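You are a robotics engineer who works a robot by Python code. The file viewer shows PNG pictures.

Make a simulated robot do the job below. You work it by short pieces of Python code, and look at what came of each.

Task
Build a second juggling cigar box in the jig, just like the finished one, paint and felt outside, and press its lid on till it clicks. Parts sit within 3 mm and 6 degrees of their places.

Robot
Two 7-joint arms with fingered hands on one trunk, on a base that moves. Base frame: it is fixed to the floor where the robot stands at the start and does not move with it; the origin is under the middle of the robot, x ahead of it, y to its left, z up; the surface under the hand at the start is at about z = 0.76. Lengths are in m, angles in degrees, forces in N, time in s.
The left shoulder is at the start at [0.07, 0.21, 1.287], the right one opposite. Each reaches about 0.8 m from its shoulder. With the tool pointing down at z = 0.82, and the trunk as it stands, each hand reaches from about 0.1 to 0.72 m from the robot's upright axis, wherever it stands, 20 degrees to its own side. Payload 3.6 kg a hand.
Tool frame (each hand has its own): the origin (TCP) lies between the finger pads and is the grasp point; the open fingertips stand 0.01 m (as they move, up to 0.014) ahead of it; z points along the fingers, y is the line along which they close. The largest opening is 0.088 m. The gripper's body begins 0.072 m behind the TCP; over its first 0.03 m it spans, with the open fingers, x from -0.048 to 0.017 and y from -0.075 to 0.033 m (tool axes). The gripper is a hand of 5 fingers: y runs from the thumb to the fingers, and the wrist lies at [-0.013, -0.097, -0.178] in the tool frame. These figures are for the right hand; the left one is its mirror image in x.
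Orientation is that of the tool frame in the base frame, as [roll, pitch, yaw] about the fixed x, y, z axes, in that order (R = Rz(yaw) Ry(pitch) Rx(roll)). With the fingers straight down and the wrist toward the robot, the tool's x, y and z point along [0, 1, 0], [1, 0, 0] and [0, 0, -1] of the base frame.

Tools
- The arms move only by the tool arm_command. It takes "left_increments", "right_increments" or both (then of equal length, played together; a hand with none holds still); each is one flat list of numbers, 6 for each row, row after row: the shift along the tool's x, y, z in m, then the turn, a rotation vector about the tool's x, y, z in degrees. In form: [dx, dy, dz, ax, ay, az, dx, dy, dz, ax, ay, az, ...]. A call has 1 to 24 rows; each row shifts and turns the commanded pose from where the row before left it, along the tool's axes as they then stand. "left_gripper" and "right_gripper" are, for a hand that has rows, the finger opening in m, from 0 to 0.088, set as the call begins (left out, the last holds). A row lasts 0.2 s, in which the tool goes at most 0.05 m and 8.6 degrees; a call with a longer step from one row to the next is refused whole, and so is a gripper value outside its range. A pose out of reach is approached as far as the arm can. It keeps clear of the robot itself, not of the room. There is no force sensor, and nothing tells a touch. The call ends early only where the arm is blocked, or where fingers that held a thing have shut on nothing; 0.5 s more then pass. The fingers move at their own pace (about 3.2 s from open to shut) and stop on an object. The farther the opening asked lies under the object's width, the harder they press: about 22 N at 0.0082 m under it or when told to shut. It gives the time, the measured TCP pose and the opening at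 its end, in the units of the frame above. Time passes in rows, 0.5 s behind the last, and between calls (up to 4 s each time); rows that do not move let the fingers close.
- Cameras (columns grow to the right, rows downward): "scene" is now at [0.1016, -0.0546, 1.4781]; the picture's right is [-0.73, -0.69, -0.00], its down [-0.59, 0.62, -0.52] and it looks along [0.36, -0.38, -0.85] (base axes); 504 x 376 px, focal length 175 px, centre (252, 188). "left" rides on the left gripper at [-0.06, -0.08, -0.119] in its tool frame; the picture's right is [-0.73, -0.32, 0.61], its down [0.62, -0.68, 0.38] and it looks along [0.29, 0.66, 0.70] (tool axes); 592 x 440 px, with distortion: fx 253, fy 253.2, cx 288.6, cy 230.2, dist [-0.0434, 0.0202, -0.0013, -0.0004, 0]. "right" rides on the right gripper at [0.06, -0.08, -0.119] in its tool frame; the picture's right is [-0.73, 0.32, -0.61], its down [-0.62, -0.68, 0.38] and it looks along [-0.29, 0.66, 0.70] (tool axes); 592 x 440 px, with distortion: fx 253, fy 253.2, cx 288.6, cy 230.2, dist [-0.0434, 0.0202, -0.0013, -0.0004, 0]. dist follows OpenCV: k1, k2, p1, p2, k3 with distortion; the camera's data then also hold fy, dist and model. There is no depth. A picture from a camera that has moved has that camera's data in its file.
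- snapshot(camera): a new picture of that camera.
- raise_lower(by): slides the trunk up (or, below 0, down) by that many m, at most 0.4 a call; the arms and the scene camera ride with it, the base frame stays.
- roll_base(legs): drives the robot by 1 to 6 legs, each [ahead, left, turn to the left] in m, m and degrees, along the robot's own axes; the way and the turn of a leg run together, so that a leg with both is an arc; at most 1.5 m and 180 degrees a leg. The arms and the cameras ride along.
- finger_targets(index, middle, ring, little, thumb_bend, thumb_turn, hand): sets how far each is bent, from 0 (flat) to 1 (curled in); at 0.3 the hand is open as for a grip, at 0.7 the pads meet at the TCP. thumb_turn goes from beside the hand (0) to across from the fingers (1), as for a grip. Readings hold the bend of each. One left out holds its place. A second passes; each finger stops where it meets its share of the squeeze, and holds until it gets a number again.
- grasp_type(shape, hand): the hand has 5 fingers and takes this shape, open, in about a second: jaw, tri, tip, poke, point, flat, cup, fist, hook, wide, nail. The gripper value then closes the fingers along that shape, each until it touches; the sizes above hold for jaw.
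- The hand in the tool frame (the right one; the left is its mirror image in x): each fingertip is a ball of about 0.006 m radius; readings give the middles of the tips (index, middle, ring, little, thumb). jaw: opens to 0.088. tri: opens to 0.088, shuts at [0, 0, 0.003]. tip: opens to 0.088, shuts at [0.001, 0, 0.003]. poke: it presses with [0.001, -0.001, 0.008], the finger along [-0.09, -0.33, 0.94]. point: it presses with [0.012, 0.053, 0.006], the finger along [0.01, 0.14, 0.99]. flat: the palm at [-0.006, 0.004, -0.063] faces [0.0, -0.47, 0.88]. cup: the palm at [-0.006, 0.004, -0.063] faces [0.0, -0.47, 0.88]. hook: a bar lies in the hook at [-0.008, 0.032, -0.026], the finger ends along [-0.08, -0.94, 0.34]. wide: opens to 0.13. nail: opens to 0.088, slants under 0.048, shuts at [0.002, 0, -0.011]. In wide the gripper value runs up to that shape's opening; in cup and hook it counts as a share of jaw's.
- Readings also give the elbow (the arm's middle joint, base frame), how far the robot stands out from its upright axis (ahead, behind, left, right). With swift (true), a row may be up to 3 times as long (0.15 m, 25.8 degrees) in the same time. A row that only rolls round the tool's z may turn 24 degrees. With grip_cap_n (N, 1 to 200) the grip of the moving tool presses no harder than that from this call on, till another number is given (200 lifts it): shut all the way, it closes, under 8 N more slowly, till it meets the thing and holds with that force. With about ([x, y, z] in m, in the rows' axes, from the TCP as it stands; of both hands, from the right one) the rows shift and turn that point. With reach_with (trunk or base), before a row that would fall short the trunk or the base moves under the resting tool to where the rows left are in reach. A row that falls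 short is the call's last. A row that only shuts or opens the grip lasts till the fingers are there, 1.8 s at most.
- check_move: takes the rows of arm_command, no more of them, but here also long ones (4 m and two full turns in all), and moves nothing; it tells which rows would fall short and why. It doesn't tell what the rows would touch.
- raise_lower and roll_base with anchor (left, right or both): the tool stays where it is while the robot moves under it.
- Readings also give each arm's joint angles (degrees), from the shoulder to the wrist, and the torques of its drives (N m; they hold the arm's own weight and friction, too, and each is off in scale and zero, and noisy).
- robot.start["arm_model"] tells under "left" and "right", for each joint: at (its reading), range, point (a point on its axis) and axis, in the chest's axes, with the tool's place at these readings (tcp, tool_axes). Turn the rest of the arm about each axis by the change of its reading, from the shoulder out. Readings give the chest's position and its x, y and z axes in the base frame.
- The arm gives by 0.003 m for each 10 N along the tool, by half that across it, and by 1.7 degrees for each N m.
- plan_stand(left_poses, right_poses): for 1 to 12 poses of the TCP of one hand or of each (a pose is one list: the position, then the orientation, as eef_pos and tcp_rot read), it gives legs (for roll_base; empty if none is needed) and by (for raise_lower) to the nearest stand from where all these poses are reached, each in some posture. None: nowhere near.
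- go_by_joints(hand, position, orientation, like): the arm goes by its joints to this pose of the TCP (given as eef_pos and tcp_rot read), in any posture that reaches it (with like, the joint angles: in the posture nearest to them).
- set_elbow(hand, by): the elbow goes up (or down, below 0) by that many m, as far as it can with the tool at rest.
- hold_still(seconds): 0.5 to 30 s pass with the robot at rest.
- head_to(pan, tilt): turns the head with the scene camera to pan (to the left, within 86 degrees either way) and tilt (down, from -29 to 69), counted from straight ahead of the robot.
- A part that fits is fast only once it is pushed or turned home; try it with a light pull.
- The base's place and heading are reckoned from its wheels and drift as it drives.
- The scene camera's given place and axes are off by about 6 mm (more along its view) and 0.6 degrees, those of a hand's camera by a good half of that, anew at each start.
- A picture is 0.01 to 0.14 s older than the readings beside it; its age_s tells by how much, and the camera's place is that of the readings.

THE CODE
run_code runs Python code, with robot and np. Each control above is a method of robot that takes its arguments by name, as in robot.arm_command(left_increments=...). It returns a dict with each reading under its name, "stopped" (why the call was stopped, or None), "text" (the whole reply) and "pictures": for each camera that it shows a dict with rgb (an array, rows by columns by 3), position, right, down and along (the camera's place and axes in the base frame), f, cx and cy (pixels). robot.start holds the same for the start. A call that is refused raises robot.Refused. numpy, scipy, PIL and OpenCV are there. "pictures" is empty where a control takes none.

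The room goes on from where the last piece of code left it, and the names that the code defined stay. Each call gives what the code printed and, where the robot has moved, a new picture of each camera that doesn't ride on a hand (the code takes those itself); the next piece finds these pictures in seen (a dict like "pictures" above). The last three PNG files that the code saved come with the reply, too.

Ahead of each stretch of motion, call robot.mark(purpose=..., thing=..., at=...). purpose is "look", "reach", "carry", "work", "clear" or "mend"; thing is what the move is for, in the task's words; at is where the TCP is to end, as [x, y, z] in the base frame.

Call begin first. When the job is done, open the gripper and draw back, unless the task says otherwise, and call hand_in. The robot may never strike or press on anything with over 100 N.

Request:
begin()

```text
The code runs in /workdir/runs/start0.
t: 0.0
left_eef_pos: [0.5686, -0.0248, 1.0991]
left_tcp_rot: [-179.9, -0.1, 90.2]
left_width: 0.0879
left_shape: jaw
left_bend: [0.3, 0.3, 0.3, 0.3, 0.3, 0.97]
left_fingertips: [[-0.0046, 0.0493, 0.0019], [0.0087, 0.0494, 0.0022], [0.0228, 0.0508, 0.0002], [0.0361, 0.0479, -0.016], [-0.0004, -0.0497, 0.0009]]
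left_joint angles: [89.7, 15.8, -91.3, 92.3, 53.3, -80.8, 80.0]
left_joint torques: [13.98, 0.15, 9.07, -0.2, -0.51, 0.03, 0.05]
left_elbow: [0.3728, 0.2644, 1.285]
right_eef_pos: [0.2158, -0.6448, 1.0217]
right_tcp_rot: [-179.9, -0.1, 90.0]
right_width: 0.0878
right_shape: jaw
right_bend: [0.3, 0.3, 0.3, 0.3, 0.3, 0.97]
right_fingertips: [[0.0052, 0.0489, 0.002], [-0.0087, 0.0502, 0.0026], [-0.0235, 0.0494, -0.0006], [-0.036, 0.0485, -0.0165], [0.0001, -0.0498, 0.001]]
right_joint angles: [-53.1, 44.7, 72.5, 92.4, 89.3, -72.3, -42.8]
right_joint torques: [-2.32, 7.72, 4.42, 1.97, 0.37, 0.51, 0.05]
right_elbow: [-0.0834, -0.4456, 1.1635]
trunk travel left (down, up): [-0.823, 0.117]
robot x, y, heading: [-0.0008, 0.0024, -0.1]
stands out: [0.632, 0.267, 0.321, 0.709]
chest position: [0.0021, -0.0016, 1.2874]
chest axes: [[1.0, 0.0, -0.0016], [0.0, 1.0, 0.0018], [0.0016, -0.0018, 1.0]]
head pan, tilt: [-46.5, 58.4]
at 0 s; pictures: scene
```

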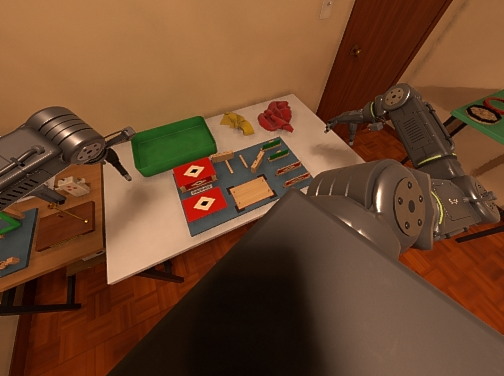

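```python
from PIL import Image
import json
print(robot.start.keys())
print(robot.start['arm_model'])
def save(p,name,scale=2,crop=None):
    im=Image.fromarray(p['rgb'])
    if crop: im=im.crop(crop)
    im=im.resize((int(im.width*scale),int(im.height*scale)),Image.LANCZOS)
    im.save(name)
s=robot.snapshot(camera='scene')
p=s['pictures']['scene']
print({k:v for k,v in p.items() if k!='rgb'})
save(p,'s.png',6,(150,110,330,250))
l=robot.snapshot(camera='left')['pictures']['left'];save(l,'l.png')
r=robot.snapshot(camera='right')['pictures']['right'];save(r,'r.png')
print({k:v for k,v in r.items() if k!='rgb'})
```

```text
dict_keys(['stopped', 'text', 't', 'left_eef_pos', 'left_tcp_rot', 'left_width', 'left_shape', 'left_bend', 'left_fingertips', 'left_joint angles', 'left_joint torques', 'left_elbow', 'right_eef_pos', 'right_tcp_rot', 'right_width', 'right_shape', 'right_bend', 'right_fingertips', 'right_joint angles', 'right_joint torques', 'right_elbow', 'trunk travel left (down, up)', 'robot x, y, heading', 'stands out', 'chest position', 'chest axes', 'head pan, tilt', 'pictures', 'arm_model'])
{'left': {'at': [89.73, 15.81, -91.29, 92.3, 53.32, -80.83, 80.01], 'range': [[-66.0, 170.0], [-23.0, 147.0], [-147.0, 147.0], [2.0, 144.0], [-164.0, 164.0], [-81.0, 81.0], [-172.0, 172.0]], 'point': [[0.0679, 0.1447, 0.0], [0.0679, 0.2126, -0.0001], [0.1565, 0.2377, -0.0004], [0.371, 0.2682, -0.0018], [0.4211, 0.1844, -0.0039], [0.4673, -0.0081, -0.0082], [0.5005, -0.0082, -0.0521]], 'axis': [[0.0, -1.0, 0.0018], [0.0031, 0.0018, 1.0], [-0.9622, -0.2724, 0.0035], [-0.0092, 0.0199, -0.9998], [-0.2335, 0.9721, 0.0215], [-0.7853, -0.1755, -0.5937], [-0.6033, 0.0013, 0.7975]], 'slides': [False, False, False, False, False, False, False], 'tcp': [0.5645, -0.021, -0.1858], 'tool_axes':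 [[-0.0009, 1.0, -0.0023], [1.0, 0.0009, 0.0018], [0.0018, -0.0023, -1.0]]}, 'right': {'at': [-53.12, 44.72, 72.45, 92.4, 89.32, -72.34, -42.8], 'range': [[-66.0, 170.0], [-23.0, 147.0], [-147.0, 147.0], [2.0, 144.0], [-164.0, 164.0], [-81.0, 81.0], [-172.0, 172.0]], 'point': [[0.0679, -0.14, 0.0005], [0.0679, -0.208, 0.0006], [0.0157, -0.2728, -0.0386], [-0.0854, -0.4438, -0.1253], [-0.032, -0.5254, -0.1206], [0.1146, -0.6535, -0.0847], [0.1478, -0.6536, -0.1285]], 'axis': [[0.0, -1.0, 0.0018], [-0.6014, 0.0014, 0.7989], [-0.5677, -0.7044, -0.4261], [-0.4039, -0.2127, 0.8897], [0.7405, -0.6471, 0.1815], [-0.5419, -0.7346, -0.4083], [0.6035, -0.0019, -0.7974]], 'slides': [False, False, False, False, False, False, False], 'tcp': [0.2119, -0.6413, -0.2623], 'tool_axes': [[0.0002, 1.0, -0.0023], [1.0, -0.0002, 0.0021], [0.0021, -0.0023, -1.0]]}}
{'position': array([ 0.1016, -0.0546,  1.4781]), 'right': array([-7.257e-01, -6.880e-01, -1.000e-04]), 'down': array([-0.5868,  0.6189, -0.5222]), 'along': array([ 0.3593, -0.3789, -0.8528]), 'f': 175.1, 'cx': 252.0, 'cy': 188.0, 'age_s': 0.075}
{'position': array([ 0.1348, -0.5847,  1.1406]), 'right': array([ 0.3229, -0.7276,  0.6052]), 'down': array([-0.6825, -0.6221, -0.3837]), 'along': array([ 0.6556, -0.2892, -0.6975]), 'f': 253.0, 'cx': 288.6, 'cy': 230.2, 'fy': 253.2, 'dist': array([-0.0434,  0.0202, -0.0013, -0.0004,  0.    ]), 'model': 'radial', 'age_s': 0.071}
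at 0 s; pictures: s.png, l.png, r.png
```

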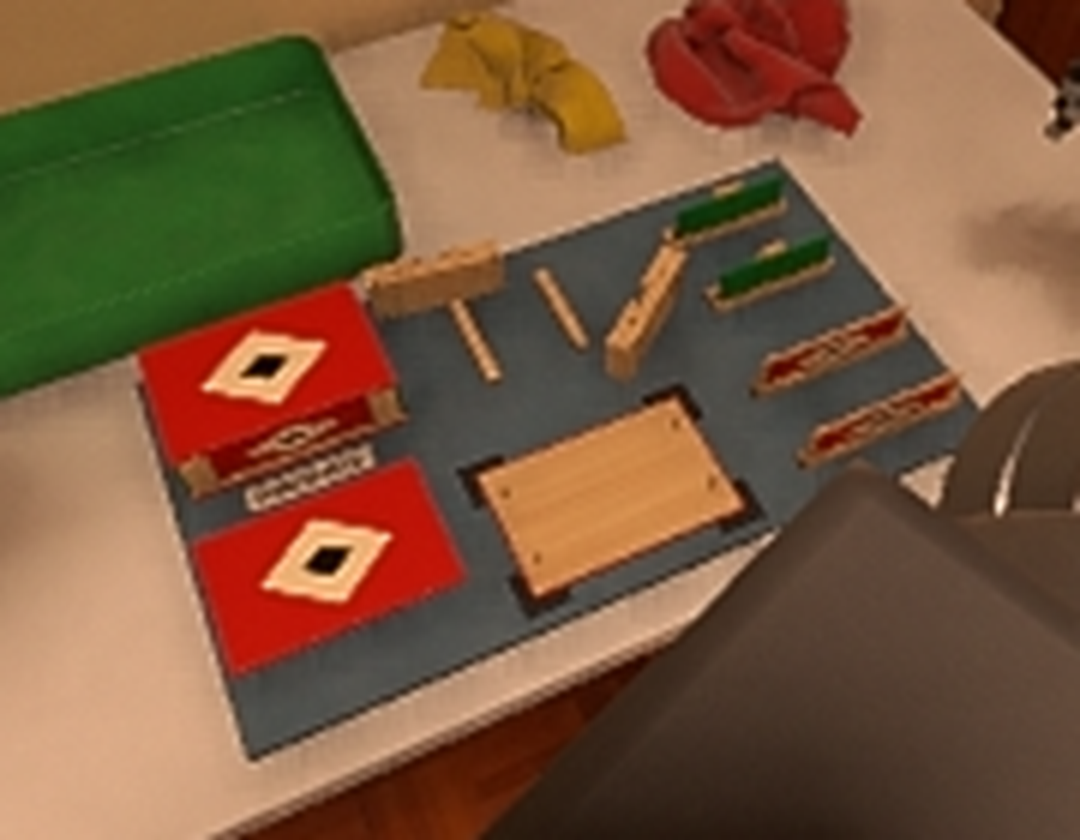

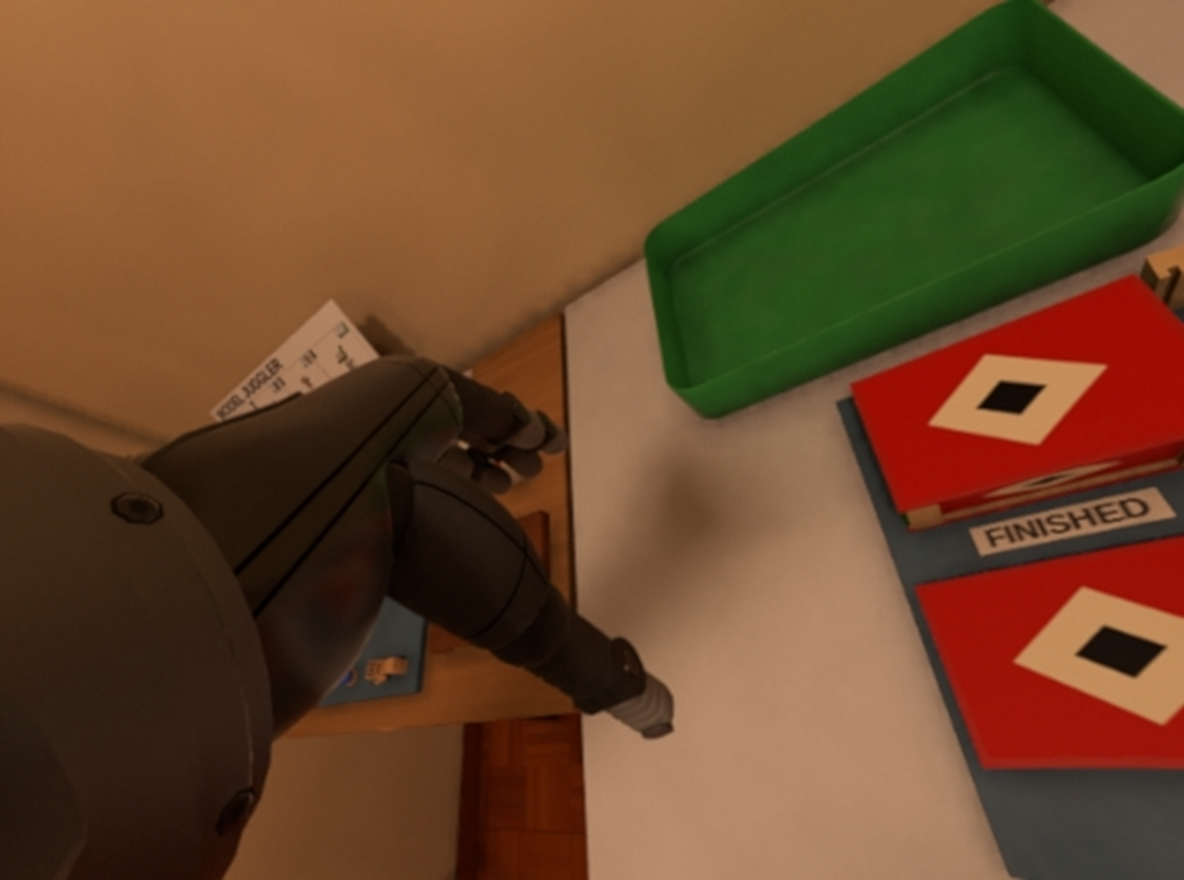

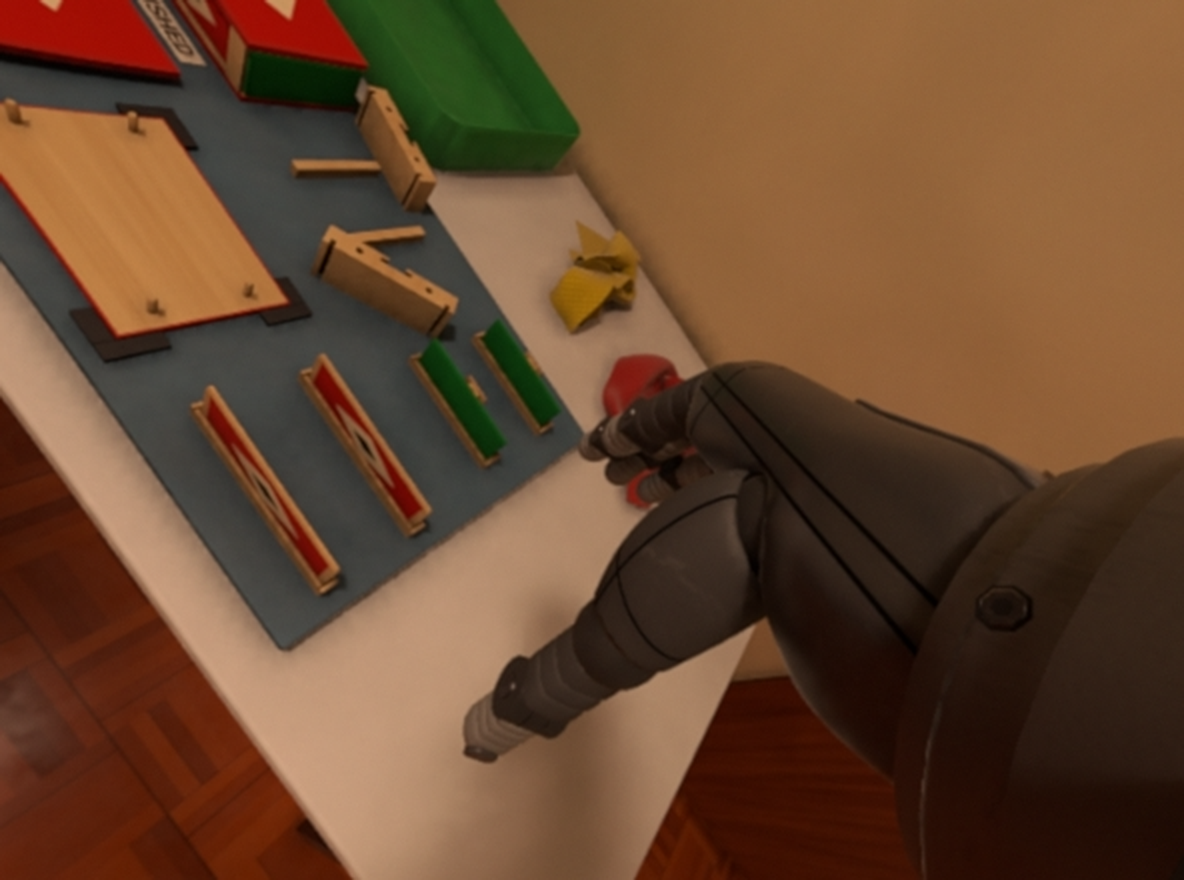

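```python
save(r,'a.png',8,(130,30,250,180))
save(r,'b.png',6,(85,150,300,310))
save(r,'c.png',6,(0,0,200,190))
P0={'scene':p,'left':l,'right':r}
```

```text
at 0 s; pictures: a.png, b.png, c.png
```

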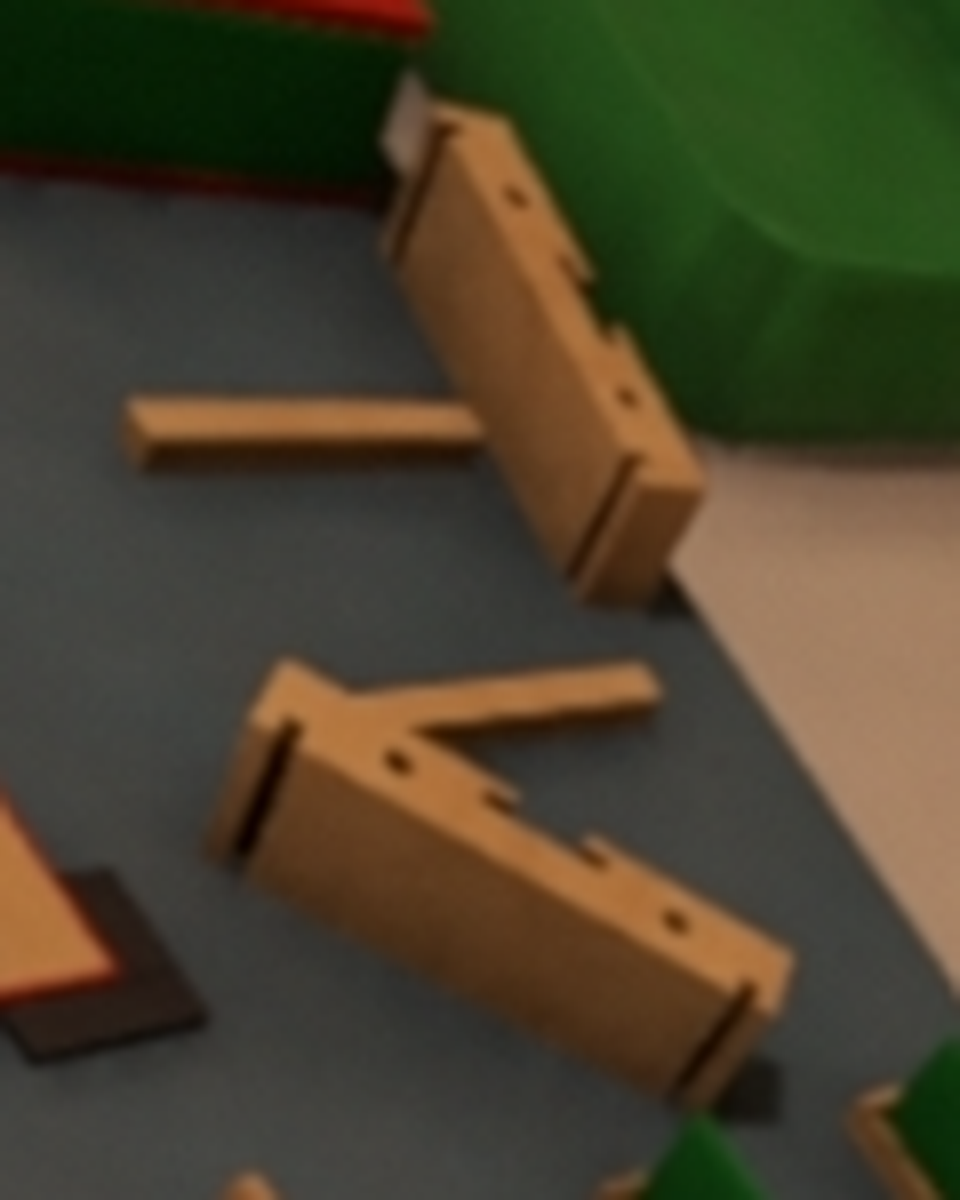

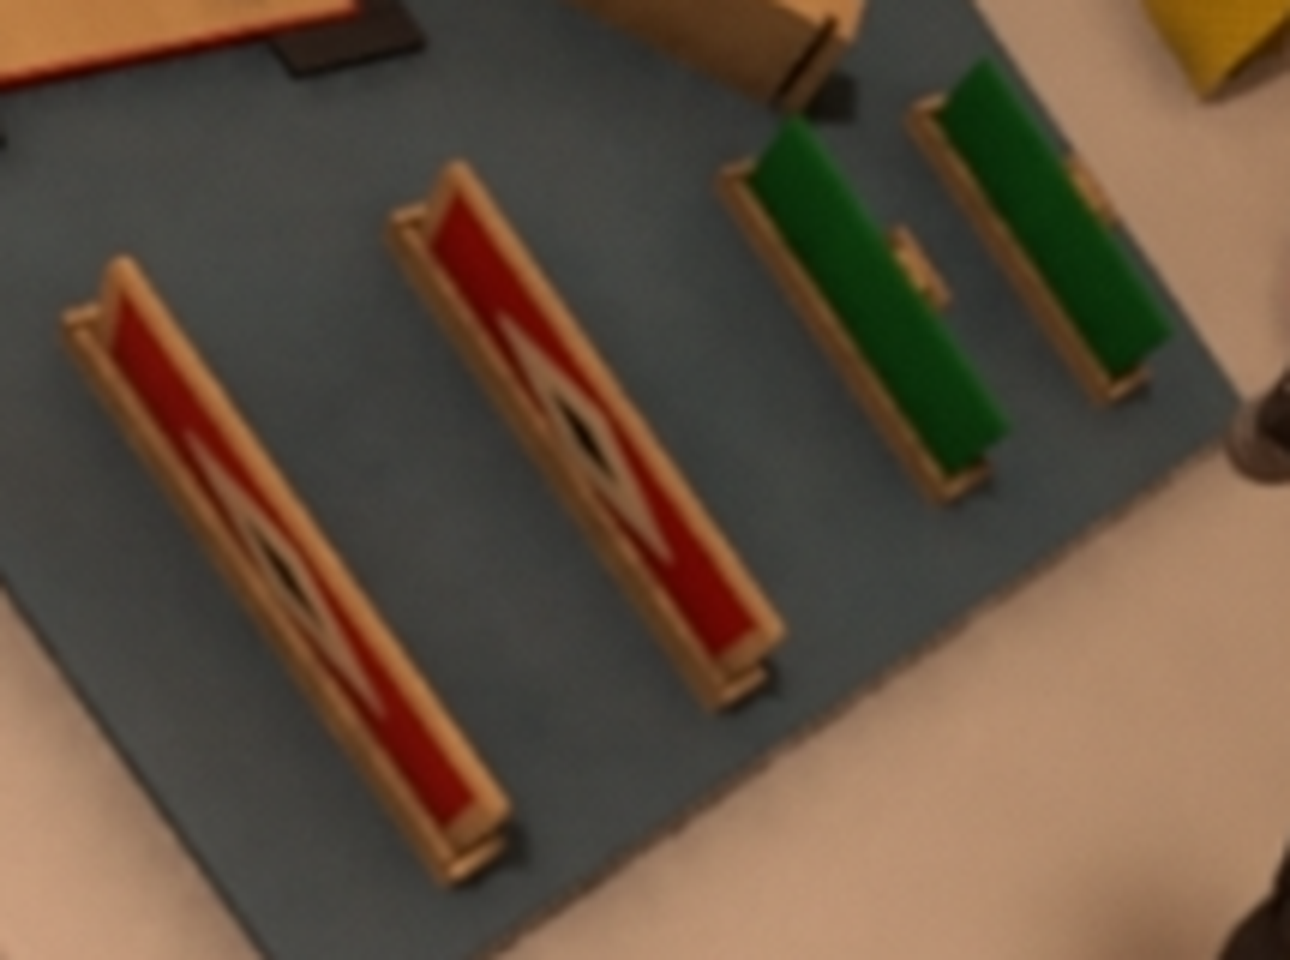

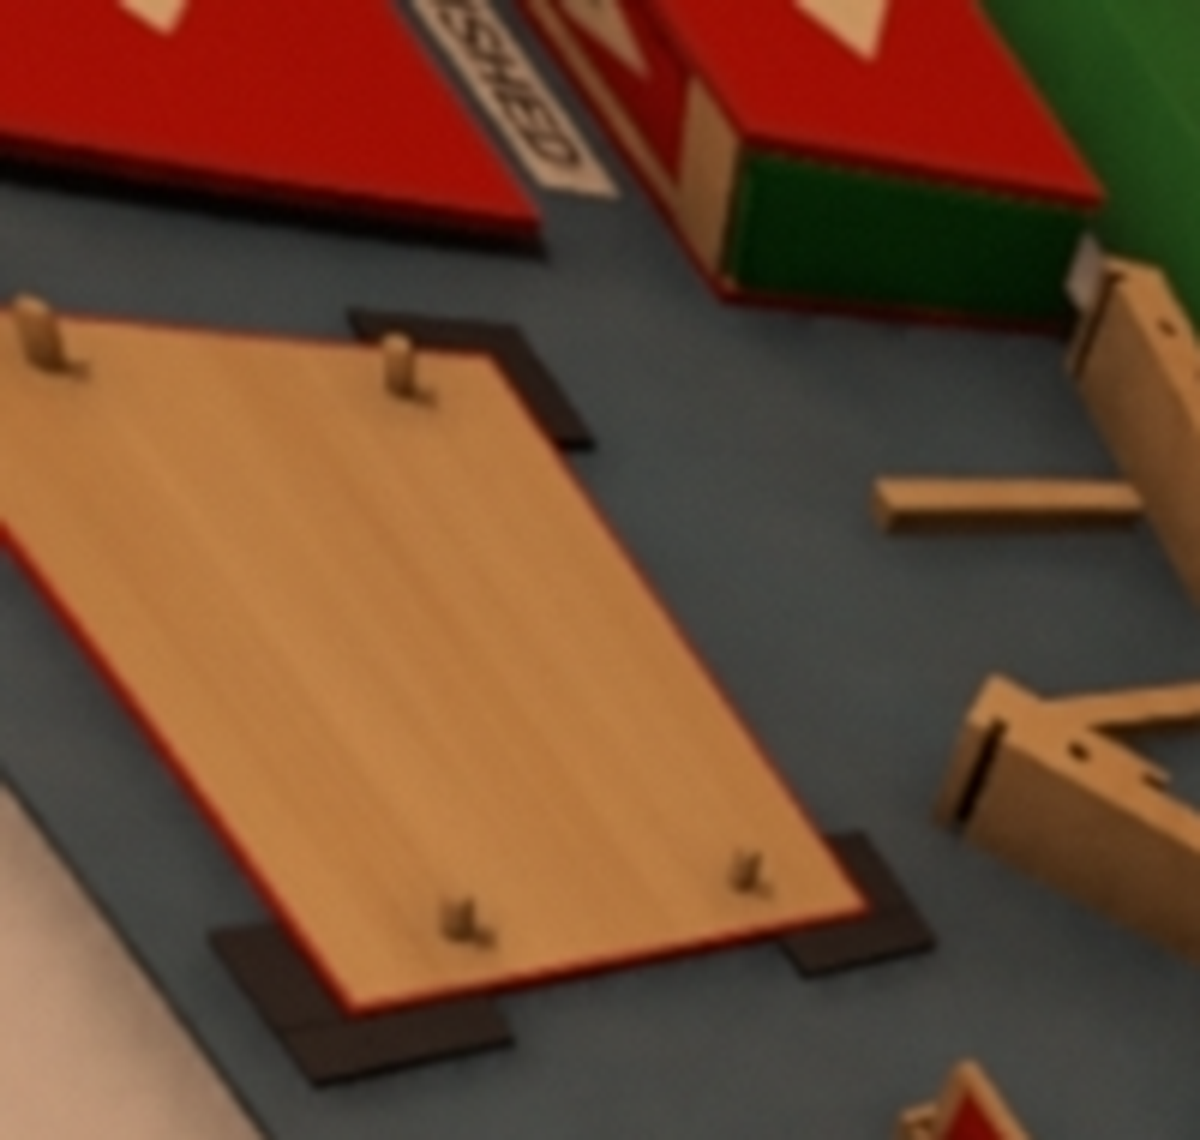

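```python
import cv2
from scipy.spatial.transform import Rotation as Rot
from PIL import ImageDraw
def camR(p): 
    R=np.array([p['right'],p['down'],p['along']],float)
    U,_,Vt=np.linalg.svd(R); return U@Vt
def camK(p): return np.array([[p['f'],0,p['cx']],[0,p.get('fy',p['f']),p['cy']],[0,0,1.]])
def camD(p): return np.array(p.get('dist',np.zeros(5)),float)
def proj(p,X):
    X=np.atleast_2d(np.array(X,float))
    Xc=(X-p['position'])@camR(p).T
    x=Xc[:,0]/Xc[:,2];y=Xc[:,1]/Xc[:,2]
    k1,k2,p1,p2,k3=camD(p); r2=x*x+y*y
    rad=1+k1*r2+k2*r2**2+k3*r2**3
    xd=x*rad+2*p1*x*y+p2*(r2+2*x*x); yd=y*rad+p1*(r2+2*y*y)+2*p2*x*y
    K=camK(p)
    uv=np.c_[K[0,0]*xd+K[0,2],K[1,1]*yd+K[1,2]]
    uv[Xc[:,2]<=0]=-1e4
    return uv
def ray(p,uv):
    n=cv2.undistortPointsIter(np.array([[uv]],float),camK(p),camD(p),None,None,(3,50,1e-9))[0,0]
    d=camR(p).T@np.array([n[0],n[1],1.]); return d/np.linalg.norm(d)
def onz(p,uv,z):
    d=ray(p,uv); return p['position']+d*(z-p['position'][2])/d[2]
def tri(obs):
    A=np.zeros((3,3));b=np.zeros(3)
    for p,uv in obs:
        d=ray(p,uv);M=np.eye(3)-np.outer(d,d);A+=M;b+=M@p['position']
    X=np.linalg.solve(A,b)
    return X,[np.round(proj(p,X)[0]-uv,1) for p,uv in obs]
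np.set_printoptions(precision=4,suppress=True,linewidth=150)
def S(x,y): return (150+x/6,110+y/6)
def Rr(x,y): return (x/2,y/2)
def C(x,y): return (x/6,y/6)
print('mat corner',tri([(p,S(778,158)),(r,Rr(586,440))]))
print('mat corner2',onz(r,Rr(282,648),0.763), onz(p,S(250,757),0.763), onz(l,Rr(838,402),0.763))
print('base c1',tri([(p,S(676,394)),(r,C(868,908))]))
print('base c2',tri([(p,S(747,503)),(r,C(352,1012))]))
print('base c3',tri([(p,S(475,474)),(r,C(492,353))]))
print('lid c',tri([(p,S(414,458)),(r,C(540,220))]))
print('lid c',tri([(p,S(193,542)),(l,Rr(917,586))]))
print('lid c',tri([(p,S(235,675)),(l,Rr(984,766))]))
print('fin c',tri([(p,S(352,283)),(r,C(1102,192)),(l,Rr(1135,276))]))
print('fin c',tri([(p,S(138,351)),(l,Rr(851,384))]))
print('fin c',tri([(p,S(174,462)),(l,Rr(900,512))]))
print('fin c',tri([(p,S(397,381)),(r,C(748,135))]))
```

```text
mat corner (array([ 0.531 , -0.7443,  0.7568]), [array([0. , 0.3]), array([ 0.8, -0.3])])
mat corner2 [ 0.1997 -0.6137  0.763 ] [ 0.4231 -0.0342  0.763 ] [ 0.7566 -0.1605  0.763 ]
base c1 (array([ 0.4082, -0.4551,  0.773 ]), [array([0.1, 0.2]), array([ 0.7, -0.4])])
base c2 (array([ 0.3001, -0.4152,  0.7751]), [array([0.1, 0.1]), array([ 0.5, -0.3])])
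base c3 (array([ 0.4734, -0.2904,  0.771 ]), [array([0. , 0.1]), array([ 0.3, -0.1])])
lid c (array([ 0.5161, -0.2654,  0.7778]), [array([-0., -0.]), array([-0.,  0.])])
lid c (array([ 0.5888, -0.1034,  0.7645]), [array([-0.,  0.]), array([ 0.1, -0. ])])
lid c (array([ 0.4798, -0.0612,  0.7613]), [array([-0.2,  0.1]), array([ 0.8, -0.2])])
fin c (array([ 0.6632, -0.3297,  0.8177]), [array([-0.6, -0.4]), array([0.1, 0.8]), array([2.4, 0.8])])
fin c (array([ 0.7372, -0.1708,  0.8065]), [array([ 0., -0.]), array([-0.,  0.])])
fin c (array([ 0.6272, -0.1286,  0.8066]), [array([-0.3,  0.2]), array([ 0.9, -0.6])])
fin c (array([ 0.5543, -0.29  ,  0.8191]), [array([0., 0.]), array([ 0.1, -0.1])])
at 0 s; pictures: none, as the robot has not moved
```

```python
TH=np.radians(-21.0)
def Rz(a): c,s=np.cos(a),np.sin(a); return np.array([[c,-s,0],[s,c,0],[0,0,1.]])
def T2B(X): return np.array(X,float)@Rz(TH).T
def B2T(X): return np.array(X,float)@Rz(TH)
def ortho(p,z,u0,u1,v0,v1,res=0.0005,grid=0.05):
    us=np.arange(u1,u0,-res);vs=np.arange(v1,v0,-res)
    V,U=np.meshgrid(vs,us)
    X=T2B(np.c_[U.ravel(),V.ravel(),np.full(U.size,z)])
    uv=proj(p,X).astype(np.float32)
    im=cv2.remap(p['rgb'],uv[:,0].reshape(U.shape),uv[:,1].reshape(U.shape),cv2.INTER_CUBIC)
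    im=Image.fromarray(im);d=ImageDraw.Draw(im)
    if grid:
        for u in np.arange(np.ceil(u0/grid)*grid,u1,grid):
            y=(u1-u)/res; d.line([(0,y),(12,y)],fill='yellow'); d.text((14,y-5),'%.3f'%u,fill='yellow')
            for v in np.arange(np.ceil(v0/grid)*grid,v1,grid):
                x=(v1-v)/res; d.ellipse([x-1,y-1,x+1,y+1],fill='cyan')
        for v in np.arange(np.ceil(v0/grid)*grid,v1,grid):
            x=(v1-v)/res; d.line([(x,0),(x,12)],fill='yellow'); d.text((x-12,14),'%.3f'%v,fill='yellow')
    return im
ortho(p,0.765,0.33,0.8,-0.55,0.17,0.0006).save('a.png')
ortho(r,0.765,0.33,0.8,-0.55,0.17,0.0006).save('b.png')
save(l,'c.png',5,(400,110,592,400))
def A(x,y): return (130+x/8,30+y/8)
def Bb(x,y): return (85+x/6,150+y/6)
for n,a,b in [('stick1 near',S(495,377),A(135,412)),('stick2 far',S(540,271),A(650,675)),('panel1 L',S(812,432),Bb(122,260)),('panel1 R',S(957,375),Bb(505,803)),
 ('panel2 L',S(763,358),Bb(457,163)),('panel2 R',S(903,305),Bb(782,625)),('pad1 R',S(829,236),Bb(1008,432)),('pad2 R',S(780,180),Bb(1168,335)),('key1',S(772,247),Bb(925,265)),('blk2 hole',S(633,316),A(398,763))]:
    X,e=tri([(p,a),(r,b)]);print(n,B2T(X),e)
```

```text
stick1 near [ 0.6221 -0.15    0.778 ] [array([0., 0.]), array([ 0.1, -0.1])]
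stick2 far [ 0.7131 -0.23    0.7769] [array([0. , 0.1]), array([ 0.2, -0.1])]
panel1 L [ 0.4474 -0.3434  0.8073] [array([0.1, 0.1]), array([ 0.6, -0.4])]
panel1 R [ 0.449  -0.4796  0.8008] [array([-0.1, -0.1]), array([-0.3,  0.3])]
panel2 L [ 0.5232 -0.344   0.8086] [array([0.2, 0.3]), array([ 1.1, -0.7])]
panel2 R [ 0.5255 -0.4789  0.8041] [array([0. , 0.1]), array([ 0.2, -0.2])]
pad1 R [ 0.621  -0.4663  0.8018] [array([-0., -0.]), array([-0.1,  0.1])]
pad2 R [ 0.7028 -0.4652  0.7987] [array([-0. , -0.2]), array([-0.5,  0.2])]
key1 [ 0.6281 -0.4126  0.8054] [array([0., 0.]), array([ 0., -0.])]
blk2 hole [ 0.6038 -0.268   0.8112] [array([0.2, 0.5]), array([ 1.4, -0.7])]
at 0 s; pictures: a.png, b.png, c.png
```

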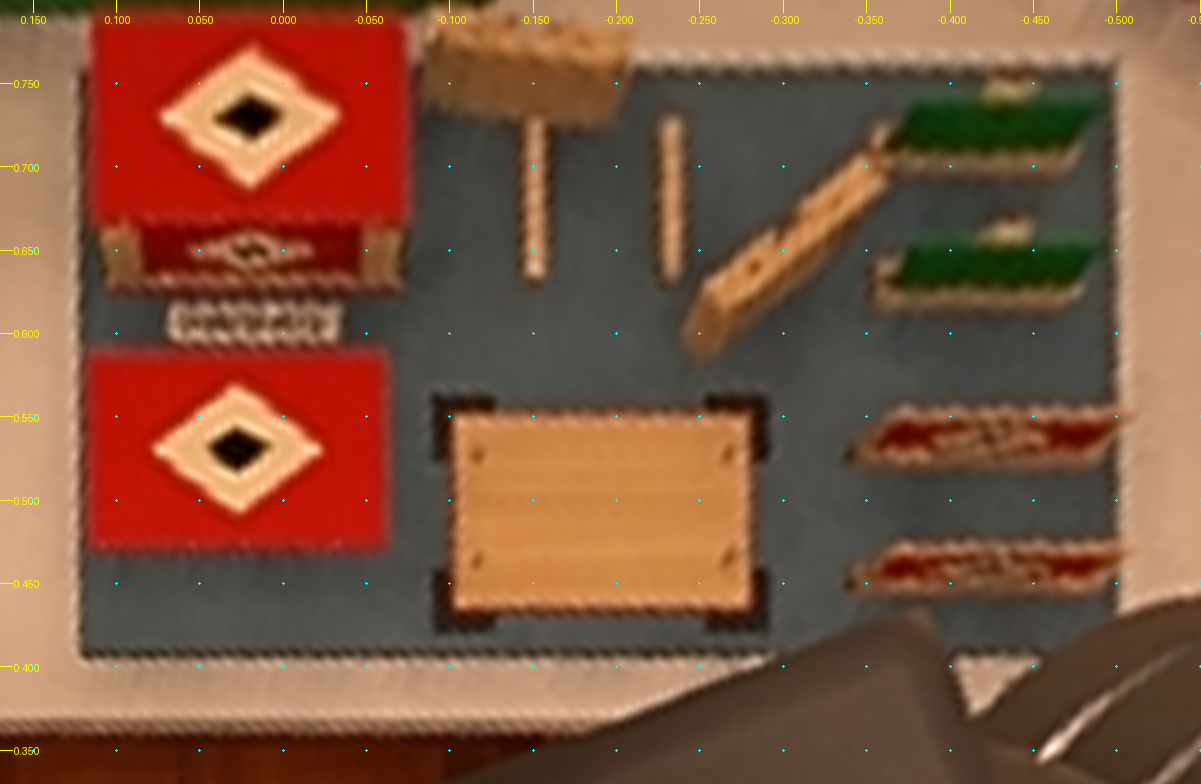

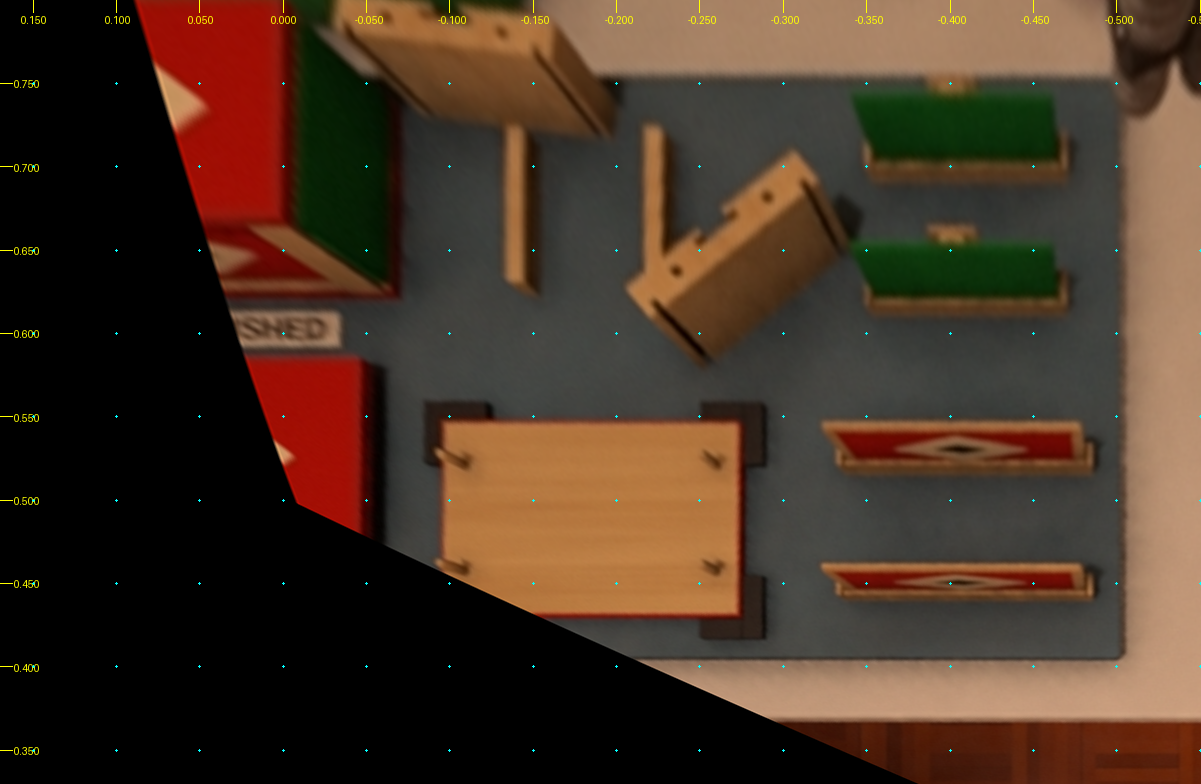

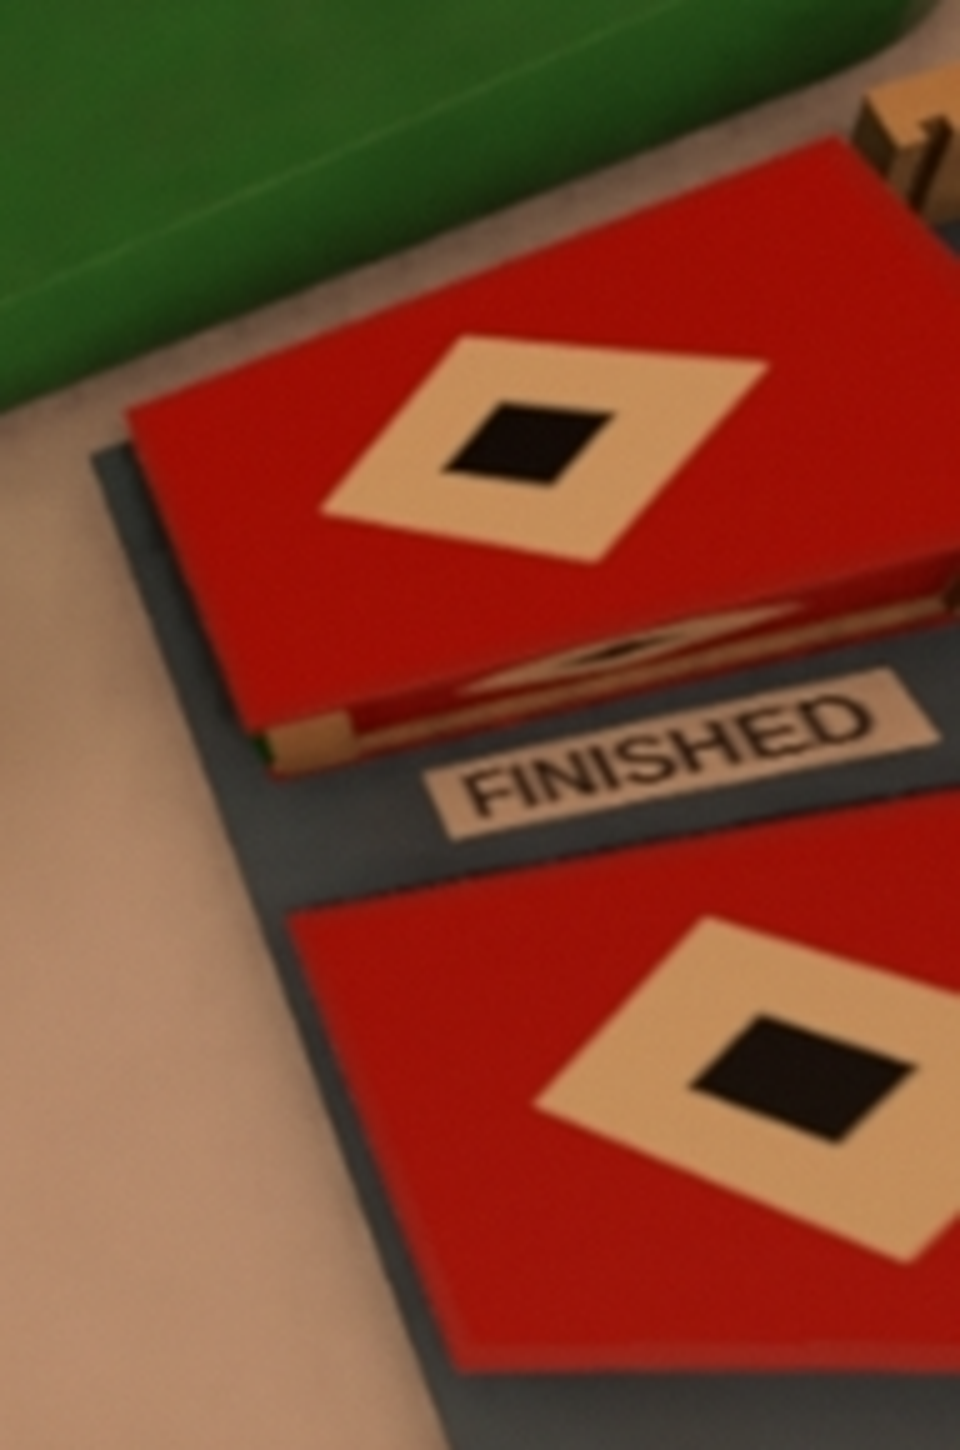

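```python
from scipy.optimize import least_squares
AM=robot.start['arm_model']
def rodr(ax,a):
    K=np.array([[0,-ax[2],ax[1]],[ax[2],0,-ax[0]],[-ax[1],ax[0],0]]);return np.eye(3)+np.sin(a)*K+(1-np.cos(a))*K@K
for h in AM:
    AM[h]['axn']=[np.array(a)/np.linalg.norm(a) for a in AM[h]['axis']]
def fk(h,q,jac=False):
    m=AM[h];R=np.eye(3);t=np.zeros(3);pts=[];axs=[]
    for i in range(7):
        pt=np.array(m['point'][i]);ax=m['axn'][i]
        pts.append(R@pt+t);axs.append(R@ax)
        Ri=rodr(ax,np.radians(q[i]-m['at'][i]))
        t=t+R@(pt-Ri@pt);R=R@Ri
    P=R@np.array(m['tcp'])+t;Rt=R@np.array(m['tool_axes']).T
    if jac:
        J=np.array([np.r_[np.cross(a,P-pp),a] for a,pp in zip(axs,pts)]).T
        return P,Rt,pts,J
    return P,Rt,pts
def Rdown(yaw):  # tool y at heading yaw (deg), z down
    a=np.radians(yaw);y=np.array([np.cos(a),np.sin(a),0]);z=np.array([0,0,-1.]);return np.c_[np.cross(y,z),y,z]
def rv(R): return cv2.Rodrigues(R)[0].ravel()
def ik(h,P,R,q0,it=60,marg=3):
    rg=np.array(AM[h]['range']);lo=rg[:,0]+marg;hi=rg[:,1]-marg;q=np.clip(np.array(q0,float),lo,hi)
    mid=(lo+hi)/2;half=(hi-lo)/2
    for k in range(it):
        p_,R_,pts,J=fk(h,q,True)
        e=np.r_[P-p_,0.25*rv(R@R_.T)];J=J*np.array([1,1,1,.25,.25,.25])[:,None]
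        n=np.linalg.norm(e)
        if n<2e-4 and k>6: break
        if n>0.08: e*=0.08/n
        w=np.ones(7)
        g=-((q-mid)/half)**5*0.08*(k<it-15)
        for _ in range(3):
            Jw=J*w;Ji=Jw.T@np.linalg.inv(Jw@Jw.T+1e-4*np.eye(6))
            dq=np.degrees(Ji@e+(np.eye(7)-Ji@Jw)@(g*w))*w
            bad=((q<=lo+1e-6)&(dq<0))|((q>=hi-1e-6)&(dq>0))
            if not bad.any():break
            w[bad]=0
        q=np.clip(q+dq,lo,hi)
    return q,n,pts
for h in ['left','right']:
    print(h,fk(h,robot.start[h+'_joint angles'])[0])
def scan(h,uv,z,base,zc=1.287,yaws=None):
    # base=(u,v,heading) in table axes
    Rb=Rz(np.radians(base[2]));P=Rb.T@(np.array([uv[0]-base[0],uv[1]-base[1],z-zc]))
    sg=1 if h=='right' else -1
    y0=np.degrees(np.arctan2(P[1]+sg*0.21,P[0]-0.07))+sg*25
    q0=[20,35,sg*40,70,sg*60,-10,-sg*60];best=None
    for q0 in ([20,35,sg*40,70,sg*60,-10,-sg*60],[20,35,sg*40,70,-sg*60,10,sg*60],robot.start[h+'_joint angles']):
        q,n,_=ik(h,P,Rdown(y0),q0)
        if n<1e-3: best=q;break
    if best is None: return None
    out=[]
    for d in (-10,10):
        q=best;y=y0
        while abs(y-y0)<250:
            q2,n,pts=ik(h,P,Rdown(y+d),q,30)
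            if n>1e-3 or (pts[3][0]<0.2 and -sg*pts[3][1]<0.21):break
            q=q2;y+=d
        out.append(round(y+base[2]))
    return out
import time
t0=time.time()
spots={'blkA':(0.735,-0.14),'blkB':(0.625,-0.29),'endL':(0.487,-0.113),'endR':(0.487,-0.267),'far':(0.537,-0.19),'near':(0.437,-0.19),'pan1':(0.448,-0.41),'pan2':(0.524,-0.41),'pad1':(0.62,-0.41),'pad2':(0.70,-0.41),'lid':(0.52,0.03)}
for base in [(0,0,21),(0.1,-0.2,0)]:
    print(base)
    for k,uv in spots.items():
        print(' ',k,'R',scan('right',uv,0.80,base),'L',scan('left',uv,0.80,base))
print(time.time()-t0)
```

```text
left [ 0.5644 -0.0211 -0.1861]
right [ 0.2119 -0.6416 -0.262 ]
(0, 0, 21)
  blkA R None L None
  blkB R [-109, 71] L None
  endL R [34, 224] L None
  endR R [10, 190] L None
  far R [22, 172] L None
  near R [21, 21] L None
  pan1 R [-13, 147] L None
  pan2 R [-157, 83] L None
  pad1 R [-102, 28] L None
  pad2 R None L None
  lid R [53, 153] L [-65, 25]
(0.1, -0.2, 0)
  blkA R None L [-40, 30]
  blkB R [40, 40] L [-88, 32]
  endL R [68, 68] L [-246, 24]
  endR R [49, 239] L [-176, -6]
  far R [56, 56] L [-164, 6]
  near R [64, 64] L [-262, 8]
  pan1 R [25, 265] L [-121, -31]
  pan2 R [25, 215] L [-95, -15]
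  pad1 R [25, 115] L None
  pad2 R [-75, 65] L None
  lid R [26, 86] L [-212, 48]
3.5451653003692627
at 0 s; pictures: none, as the robot has not moved
```

```python
def ang_about(ax,a,b):
    a=a-ax*(a@ax);b=b-ax*(b@ax);return np.arctan2(np.cross(a,b)@ax,a@b)
def sub2(w1,w2,a,b):
    # R(w1,t1)R(w2,t2)a=b
    c=w1@w2;al=(c*(w2@a)-w1@b)/(c*c-1);be=(c*(w1@b)-w2@a)/(c*c-1);cr=np.cross(w1,w2)
    g2=(a@a-al*al-be*be-2*al*be*c)/(cr@cr)
    if g2<0: g2=0
    out=[]
    for s in (1,-1):
        z=al*w1+be*w2+s*np.sqrt(g2)*cr;out.append((ang_about(w1,z,b),ang_about(w2,a,z)))
    return out
def dec3(ws,R):
    out=[]
    for t1,t2 in sub2(ws[0],ws[1],ws[2],R@ws[2]):
        Rr_=(rodr(ws[0],t1)@rodr(ws[1],t2)).T@R
        out.append((t1,t2,ang_about(ws[2],ws[1],Rr_@ws[1])))
    return out
def wrap(a): return (np.array(a)+180)%360-180
PRE={}
for h in AM:
    m=AM[h];S_=np.array(m['point'][1]);E_=np.array(m['point'][3]);W_=np.array(m['point'][5])
    q4=np.linspace(2,144,600)
    D=np.array([np.linalg.norm(E_+rodr(m['axn'][3],np.radians(a-m['at'][3]))@(W_-E_)-S_) for a in q4])
    i=D.argmax();PRE[h]=(S_,E_,W_,q4[i:][::-1],D[i:][::-1],np.array(m['tool_axes'])@(W_-np.array(m['tcp'])))
def iks(h,P,R,step=10):
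    m=AM[h];S_,E_,W_,q4s,Ds,wt=PRE[h];W=P+R@wt;d=np.linalg.norm(W-S_)
    if d>Ds[-1] or d<Ds[0]: return []
    q4=np.interp(d,Ds,q4s);R4=rodr(m['axn'][3],np.radians(q4-m['at'][3]));W0=E_+R4@(W_-E_)
    a0=(W0-S_)/d;e0=E_-S_;e0=e0-a0*(a0@e0);e0/=np.linalg.norm(e0);F0=np.c_[a0,e0,np.cross(a0,e0)]
    a=(W-S_)/d;dn=np.array([0,0,-1.]);e1=dn-a*(a@dn);e1/=np.linalg.norm(e1)
    sg=-1 if h=='right' else 1
    rg=np.array(m['range']);at=np.array(m['at']);out=[]
    for sw in range(-30,171,step):
        e=rodr(a,np.radians(sg*sw))@e1;Rs=np.c_[a,e,np.cross(a,e)]@F0.T
        Rw=(Rs@R4).T@R@np.array(m['tool_axes'])
        E=S_+Rs@(E_-S_)
        for s in dec3(m['axn'][:3],Rs):
            qs=wrap(np.degrees(s)+at[:3])
            if (qs<rg[:3,0]).any() or (qs>rg[:3,1]).any(): continue
            for w in dec3(m['axn'][4:],Rw):
                q=np.r_[qs,q4,wrap(np.degrees(w)+at[4:])]
                mg=min((q-rg[:,0]).min(),(rg[:,1]-q).min())
                if mg>0: out.append((sw,q,mg,E))
    return out
def feas(h,X,R,base,zc,neg=True):
    Rb=Rz(np.radians(base[2]));P=Rb.T@(np.array([X[0]-base[0],X[1]-base[1],X[2]-zc]))
    sg=-1 if h=='right' else 1
    o=[s for s in iks(h,P,Rb.T@R,15) if not(s[3][0]<0.2 and sg*s[3][1]<0.2) and (s[1][5]<0 or not neg)]
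    return max(o,key=lambda s:s[2]) if o else None
def table(base,zc):
    print(base,zc,' yaws R: -120..240 / L: -240..120 step 15')
    for k,uv in spots.items():
        s=''
        for h,ys in (('right',range(-120,241,15)),('left',range(-240,121,15))):
            for y in ys:
                f=feas(h,(uv[0],uv[1],0.80),Rdown(y),base,zc)
                c='.' if f is None else str(min(9,int(f[2]/5)))
                s+=('['+c+']') if y%90==0 else c
            s+='    '
        print('%5s'%k,s)
t0=time.time()
table((0,0,21),1.25);table((0.12,-0.22,0),1.25)
print(time.time()-t0)
```

```text
(0, 0, 21) 1.25  yaws R: -120..240 / L: -240..120 step 15
 blkA ..[.]..568[9]86...[.].....[.]....    ....[.].....[.].....[.].....[.]..    
 blkB 01[2]23568[9]99864[.].....[.]...0    ....[.].....[.].....[.].....[.]..    
 endL ..[.].0002[3]66789[9]75532[1]110.    ....[.].....[.]..0..[.].....[.]..    
 endR ..[0]00135[6]78988[6]53321[1]0...    ....[.].....[.].....[.].....[.]..    
  far .0[0]00134[6]88999[7]44210[0]0...    ....[.].....[.].....[.].....[.]..    
 near 00[.]...13[4]45667[8]66532[1]1000    ....[.].....[.].....[.].....[.]..    
 pan1 01[1]13366[5]55444[3]21100[.]..00    ....[.].....[.].....[.].....[.]..    
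 pan2 12[2]34679[9]77753[1].....[.]0011    ....[.].....[.].....[.].....[.]..    
 pad1 .2[4]45799[9]985..[.].....[.]....    ....[.].....[.].....[.].....[.]..    
 pad2 ..[.].5777[4].....[.].....[.]....    ....[.].....[.].....[.].....[.]..    
  lid ..[0]00012[2]46899[9]86421[.]....    ....[.].....[.]13343[3]21...[.]..    
(0.12, -0.22, 0) 1.25  yaws R: -120..240 / L: -240..120 step 15
 blkA ..[.].....[1]232..[.].....[.]....    ....[.].....[.]27888[6]5432.[.]..    
 blkB ..[0]00122[4]68999[7]631..[.]....    ....[.]....4[6]67765[4]210..[.]..    
 endL ..[.]....0[1]23577[7]75532[0]....    0011[2]33567[7]76543[2]1....[0]00    
 endR 00[.]....0[1]24567[8]86643[2]1000    ..00[2]34578[8]87532[1]00...[.]..    
  far ..[.].0001[1]35788[8]86532[0]....    .000[1]23567[9]98753[1]1000.[.]..    
 near 0.[.]....0[0]12466[7]77654[2]2100    0122[2]45577[6]55433[2]0...0[0]00    
 pan1 00[.]...13[3]33456[6]76433[3]2100    ....[.].1234[4]44321[.].....[.]..    
 pan2 0.[.]..012[4]56678[8]75432[1]1000    ....[.]...13[3]44432[0].....[.]..    
 pad1 01[0]01234[6]79998[7]4310.[.]...0    ....[.].....[.]12221[0].....[.]..    
 pad2 ..[1]12345[7]99986[3].....[.]....    ....[.].....[.].....[.].....[.]..    
  lid ..[.].....[.]01121[1]0....[.]....    .001[1]12445[7]98765[5]320..[.]..    
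4.994261026382446
at 0 s; pictures: none, as the robot has not moved
```

```python
spots['jig']=(0.487,-0.19)
def score(base,zc,verbose=False):
    cache={}
    def M(h,k,y):
        key=(h,k,y%360)
        if key not in cache:
            f=feas(h,(*spots[k],0.785 if k=='lid' else 0.81),Rdown(y),base,zc);cache[key]=-1 if f is None else min(f[2],f[1][3]-15)
        return cache[key]
    def best(k,y,t,yt):
        o=[(min(M(h,k,y+f),M(h,t,yt+f)) if M(h,k,y+f)>0 else -1,h[0],k,y+f,t) for h in('left','right') for f in(0,180)]
        return max(o)
    def pair(a,b): return max([a,b],key=lambda x:min(x[0][0],x[1][0]))
    res=list(pair([best('blkA',-7,'endR',-90),best('blkB',38,'endL',90)],[best('blkA',-7,'endL',90),best('blkB',38,'endR',-90)]))
    res+=pair([best('pan1',0,'near',0),best('pan2',0,'far',180)],[best('pan2',0,'near',0),best('pan1',0,'far',180)])
    res+=pair([best('pad1',0,'endR',90),best('pad2',0,'endL',-90)],[best('pad2',0,'endR',90),best('pad1',0,'endL',-90)])
    res.append(best('lid',0,'jig',0))
    return min(x[0] for x in res),[(round(x[0]),)+x[1:] for x in res]
t0=time.time();out=[]
for u in (0.08,0.14):
  for v in (-0.2,-0.27,-0.34):
    for hd in (-25,-12,0,12):
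      for zc in (1.25,1.32):
        out.append((score((u,v,hd),zc),(u,v,hd,zc)))
out.sort(key=lambda x:-x[0][0])
for o in out[:10]: print(o[1],o[0][1])
print(time.time()-t0)
save(p,'a.png',3)
```

```text
(0.14, -0.27, -25, 1.32) [(36, 'l', 'blkA', -7, 'endR'), (23, 'l', 'blkB', 218, 'endL'), (23, 'l', 'pan1', 180, 'near'), (17, 'l', 'pan2', 180, 'far'), (25, 'r', 'pad1', 0, 'endR'), (24, 'l', 'pad2', 0, 'endL'), (25, 'l', 'lid', 0, 'jig')]
(0.14, -0.34, -12, 1.32) [(40, 'l', 'blkA', -7, 'endR'), (19, 'l', 'blkB', 218, 'endL'), (17, 'l', 'pan1', 180, 'near'), (14, 'l', 'pan2', 180, 'far'), (28, 'r', 'pad1', 0, 'endR'), (29, 'l', 'pad2', 0, 'endL'), (27, 'l', 'lid', 0, 'jig')]
(0.14, -0.34, -25, 1.32) [(34, 'l', 'blkA', -7, 'endR'), (26, 'l', 'blkB', 218, 'endL'), (27, 'l', 'pan1', 180, 'near'), (18, 'l', 'pan2', 180, 'far'), (14, 'r', 'pad1', 0, 'endR'), (23, 'l', 'pad2', 0, 'endL'), (23, 'l', 'lid', 0, 'jig')]
(0.14, -0.27, -25, 1.25) [(22, 'l', 'blkA', -7, 'endR'), (23, 'l', 'blkB', 218, 'endL'), (20, 'l', 'pan1', 180, 'near'), (15, 'l', 'pan2', 180, 'far'), (28, 'r', 'pad1', 0, 'endR'), (17, 'l', 'pad2', 0, 'endL'), (13, 'l', 'lid', 180, 'jig')]
(0.14, -0.34, -12, 1.25) [(27, 'l', 'blkA', -7, 'endR'), (21, 'l', 'blkB', 218, 'endL'), (13, 'l', 'pan1', 180, 'near'), (16, 'l', 'pan2', 180, 'far'), (24, 'r', 'pad1', 0, 'endR'), (21, 'l', 'pad2', 0, 'endL'), (12, 'l', 'lid', 0, 'jig')]
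(0.14, -0.2, -25, 1.32) [(37, 'l', 'blkA', -7, 'endR'), (23, 'l', 'blkB', 218, 'endL'), (12, 'r', 'pan2', 0, 'near'), (18, 'l', 'pan1', 180, 'far'), (34, 'r', 'pad1', 0, 'endR'), (23, 'l', 'pad2', 0, 'endL'), (22, 'l', 'lid', 180, 'jig')]
(0.14, -0.34, 0, 1.32) [(46, 'l', 'blkA', -7, 'endR'), (12, 'r', 'blkB', 38, 'endL'), (11, 'l', 'pan2', 0, 'near'), (12, 'l', 'pan1', 180, 'far'), (34, 'r', 'pad2', 0, 'endR'), (20, 'l', 'pad1', 0, 'endL'), (29, 'l', 'lid', 0, 'jig')]
(0.08, -0.27, -12, 1.25) [(40, 'l', 'blkA', -7, 'endR'), (11, 'r', 'blkB', 38, 'endL'), (11, 'l', 'pan2', 0, 'near'), (11, 'l', 'pan1', 180, 'far'), (29, 'r', 'pad2', 0, 'endR'), (20, 'l', 'pad1', 0, 'endL'), (11, 'l', 'lid', 0, 'jig')]
(0.14, -0.34, -25, 1.25) [(21, 'l', 'blkA', -7, 'endR'), (13, 'l', 'blkB', 218, 'endL'), (17, 'l', 'pan1', 180, 'near'), (13, 'l', 'pan2', 180, 'far'), (18, 'r', 'pad1', 0, 'endR'), (13, 'l', 'pad2', 0, 'endL'), (10, 'l', 'lid', 180, 'jig')]
(0.14, -0.34, 12, 1.25) [(42, 'l', 'blkA', -7, 'endR'), (31, 'r', 'blkB', 38, 'endL'), (17, 'r', 'pan1', 180, 'near'), (10, 'r', 'pan2', 180, 'far'), (25, 'r', 'pad2', 0, 'endR'), (14, 'l', 'pad1', 0, 'endL'), (13, 'l', 'lid', 0, 'jig')]
10.309159755706787
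at 0 s; pictures: a.png
```

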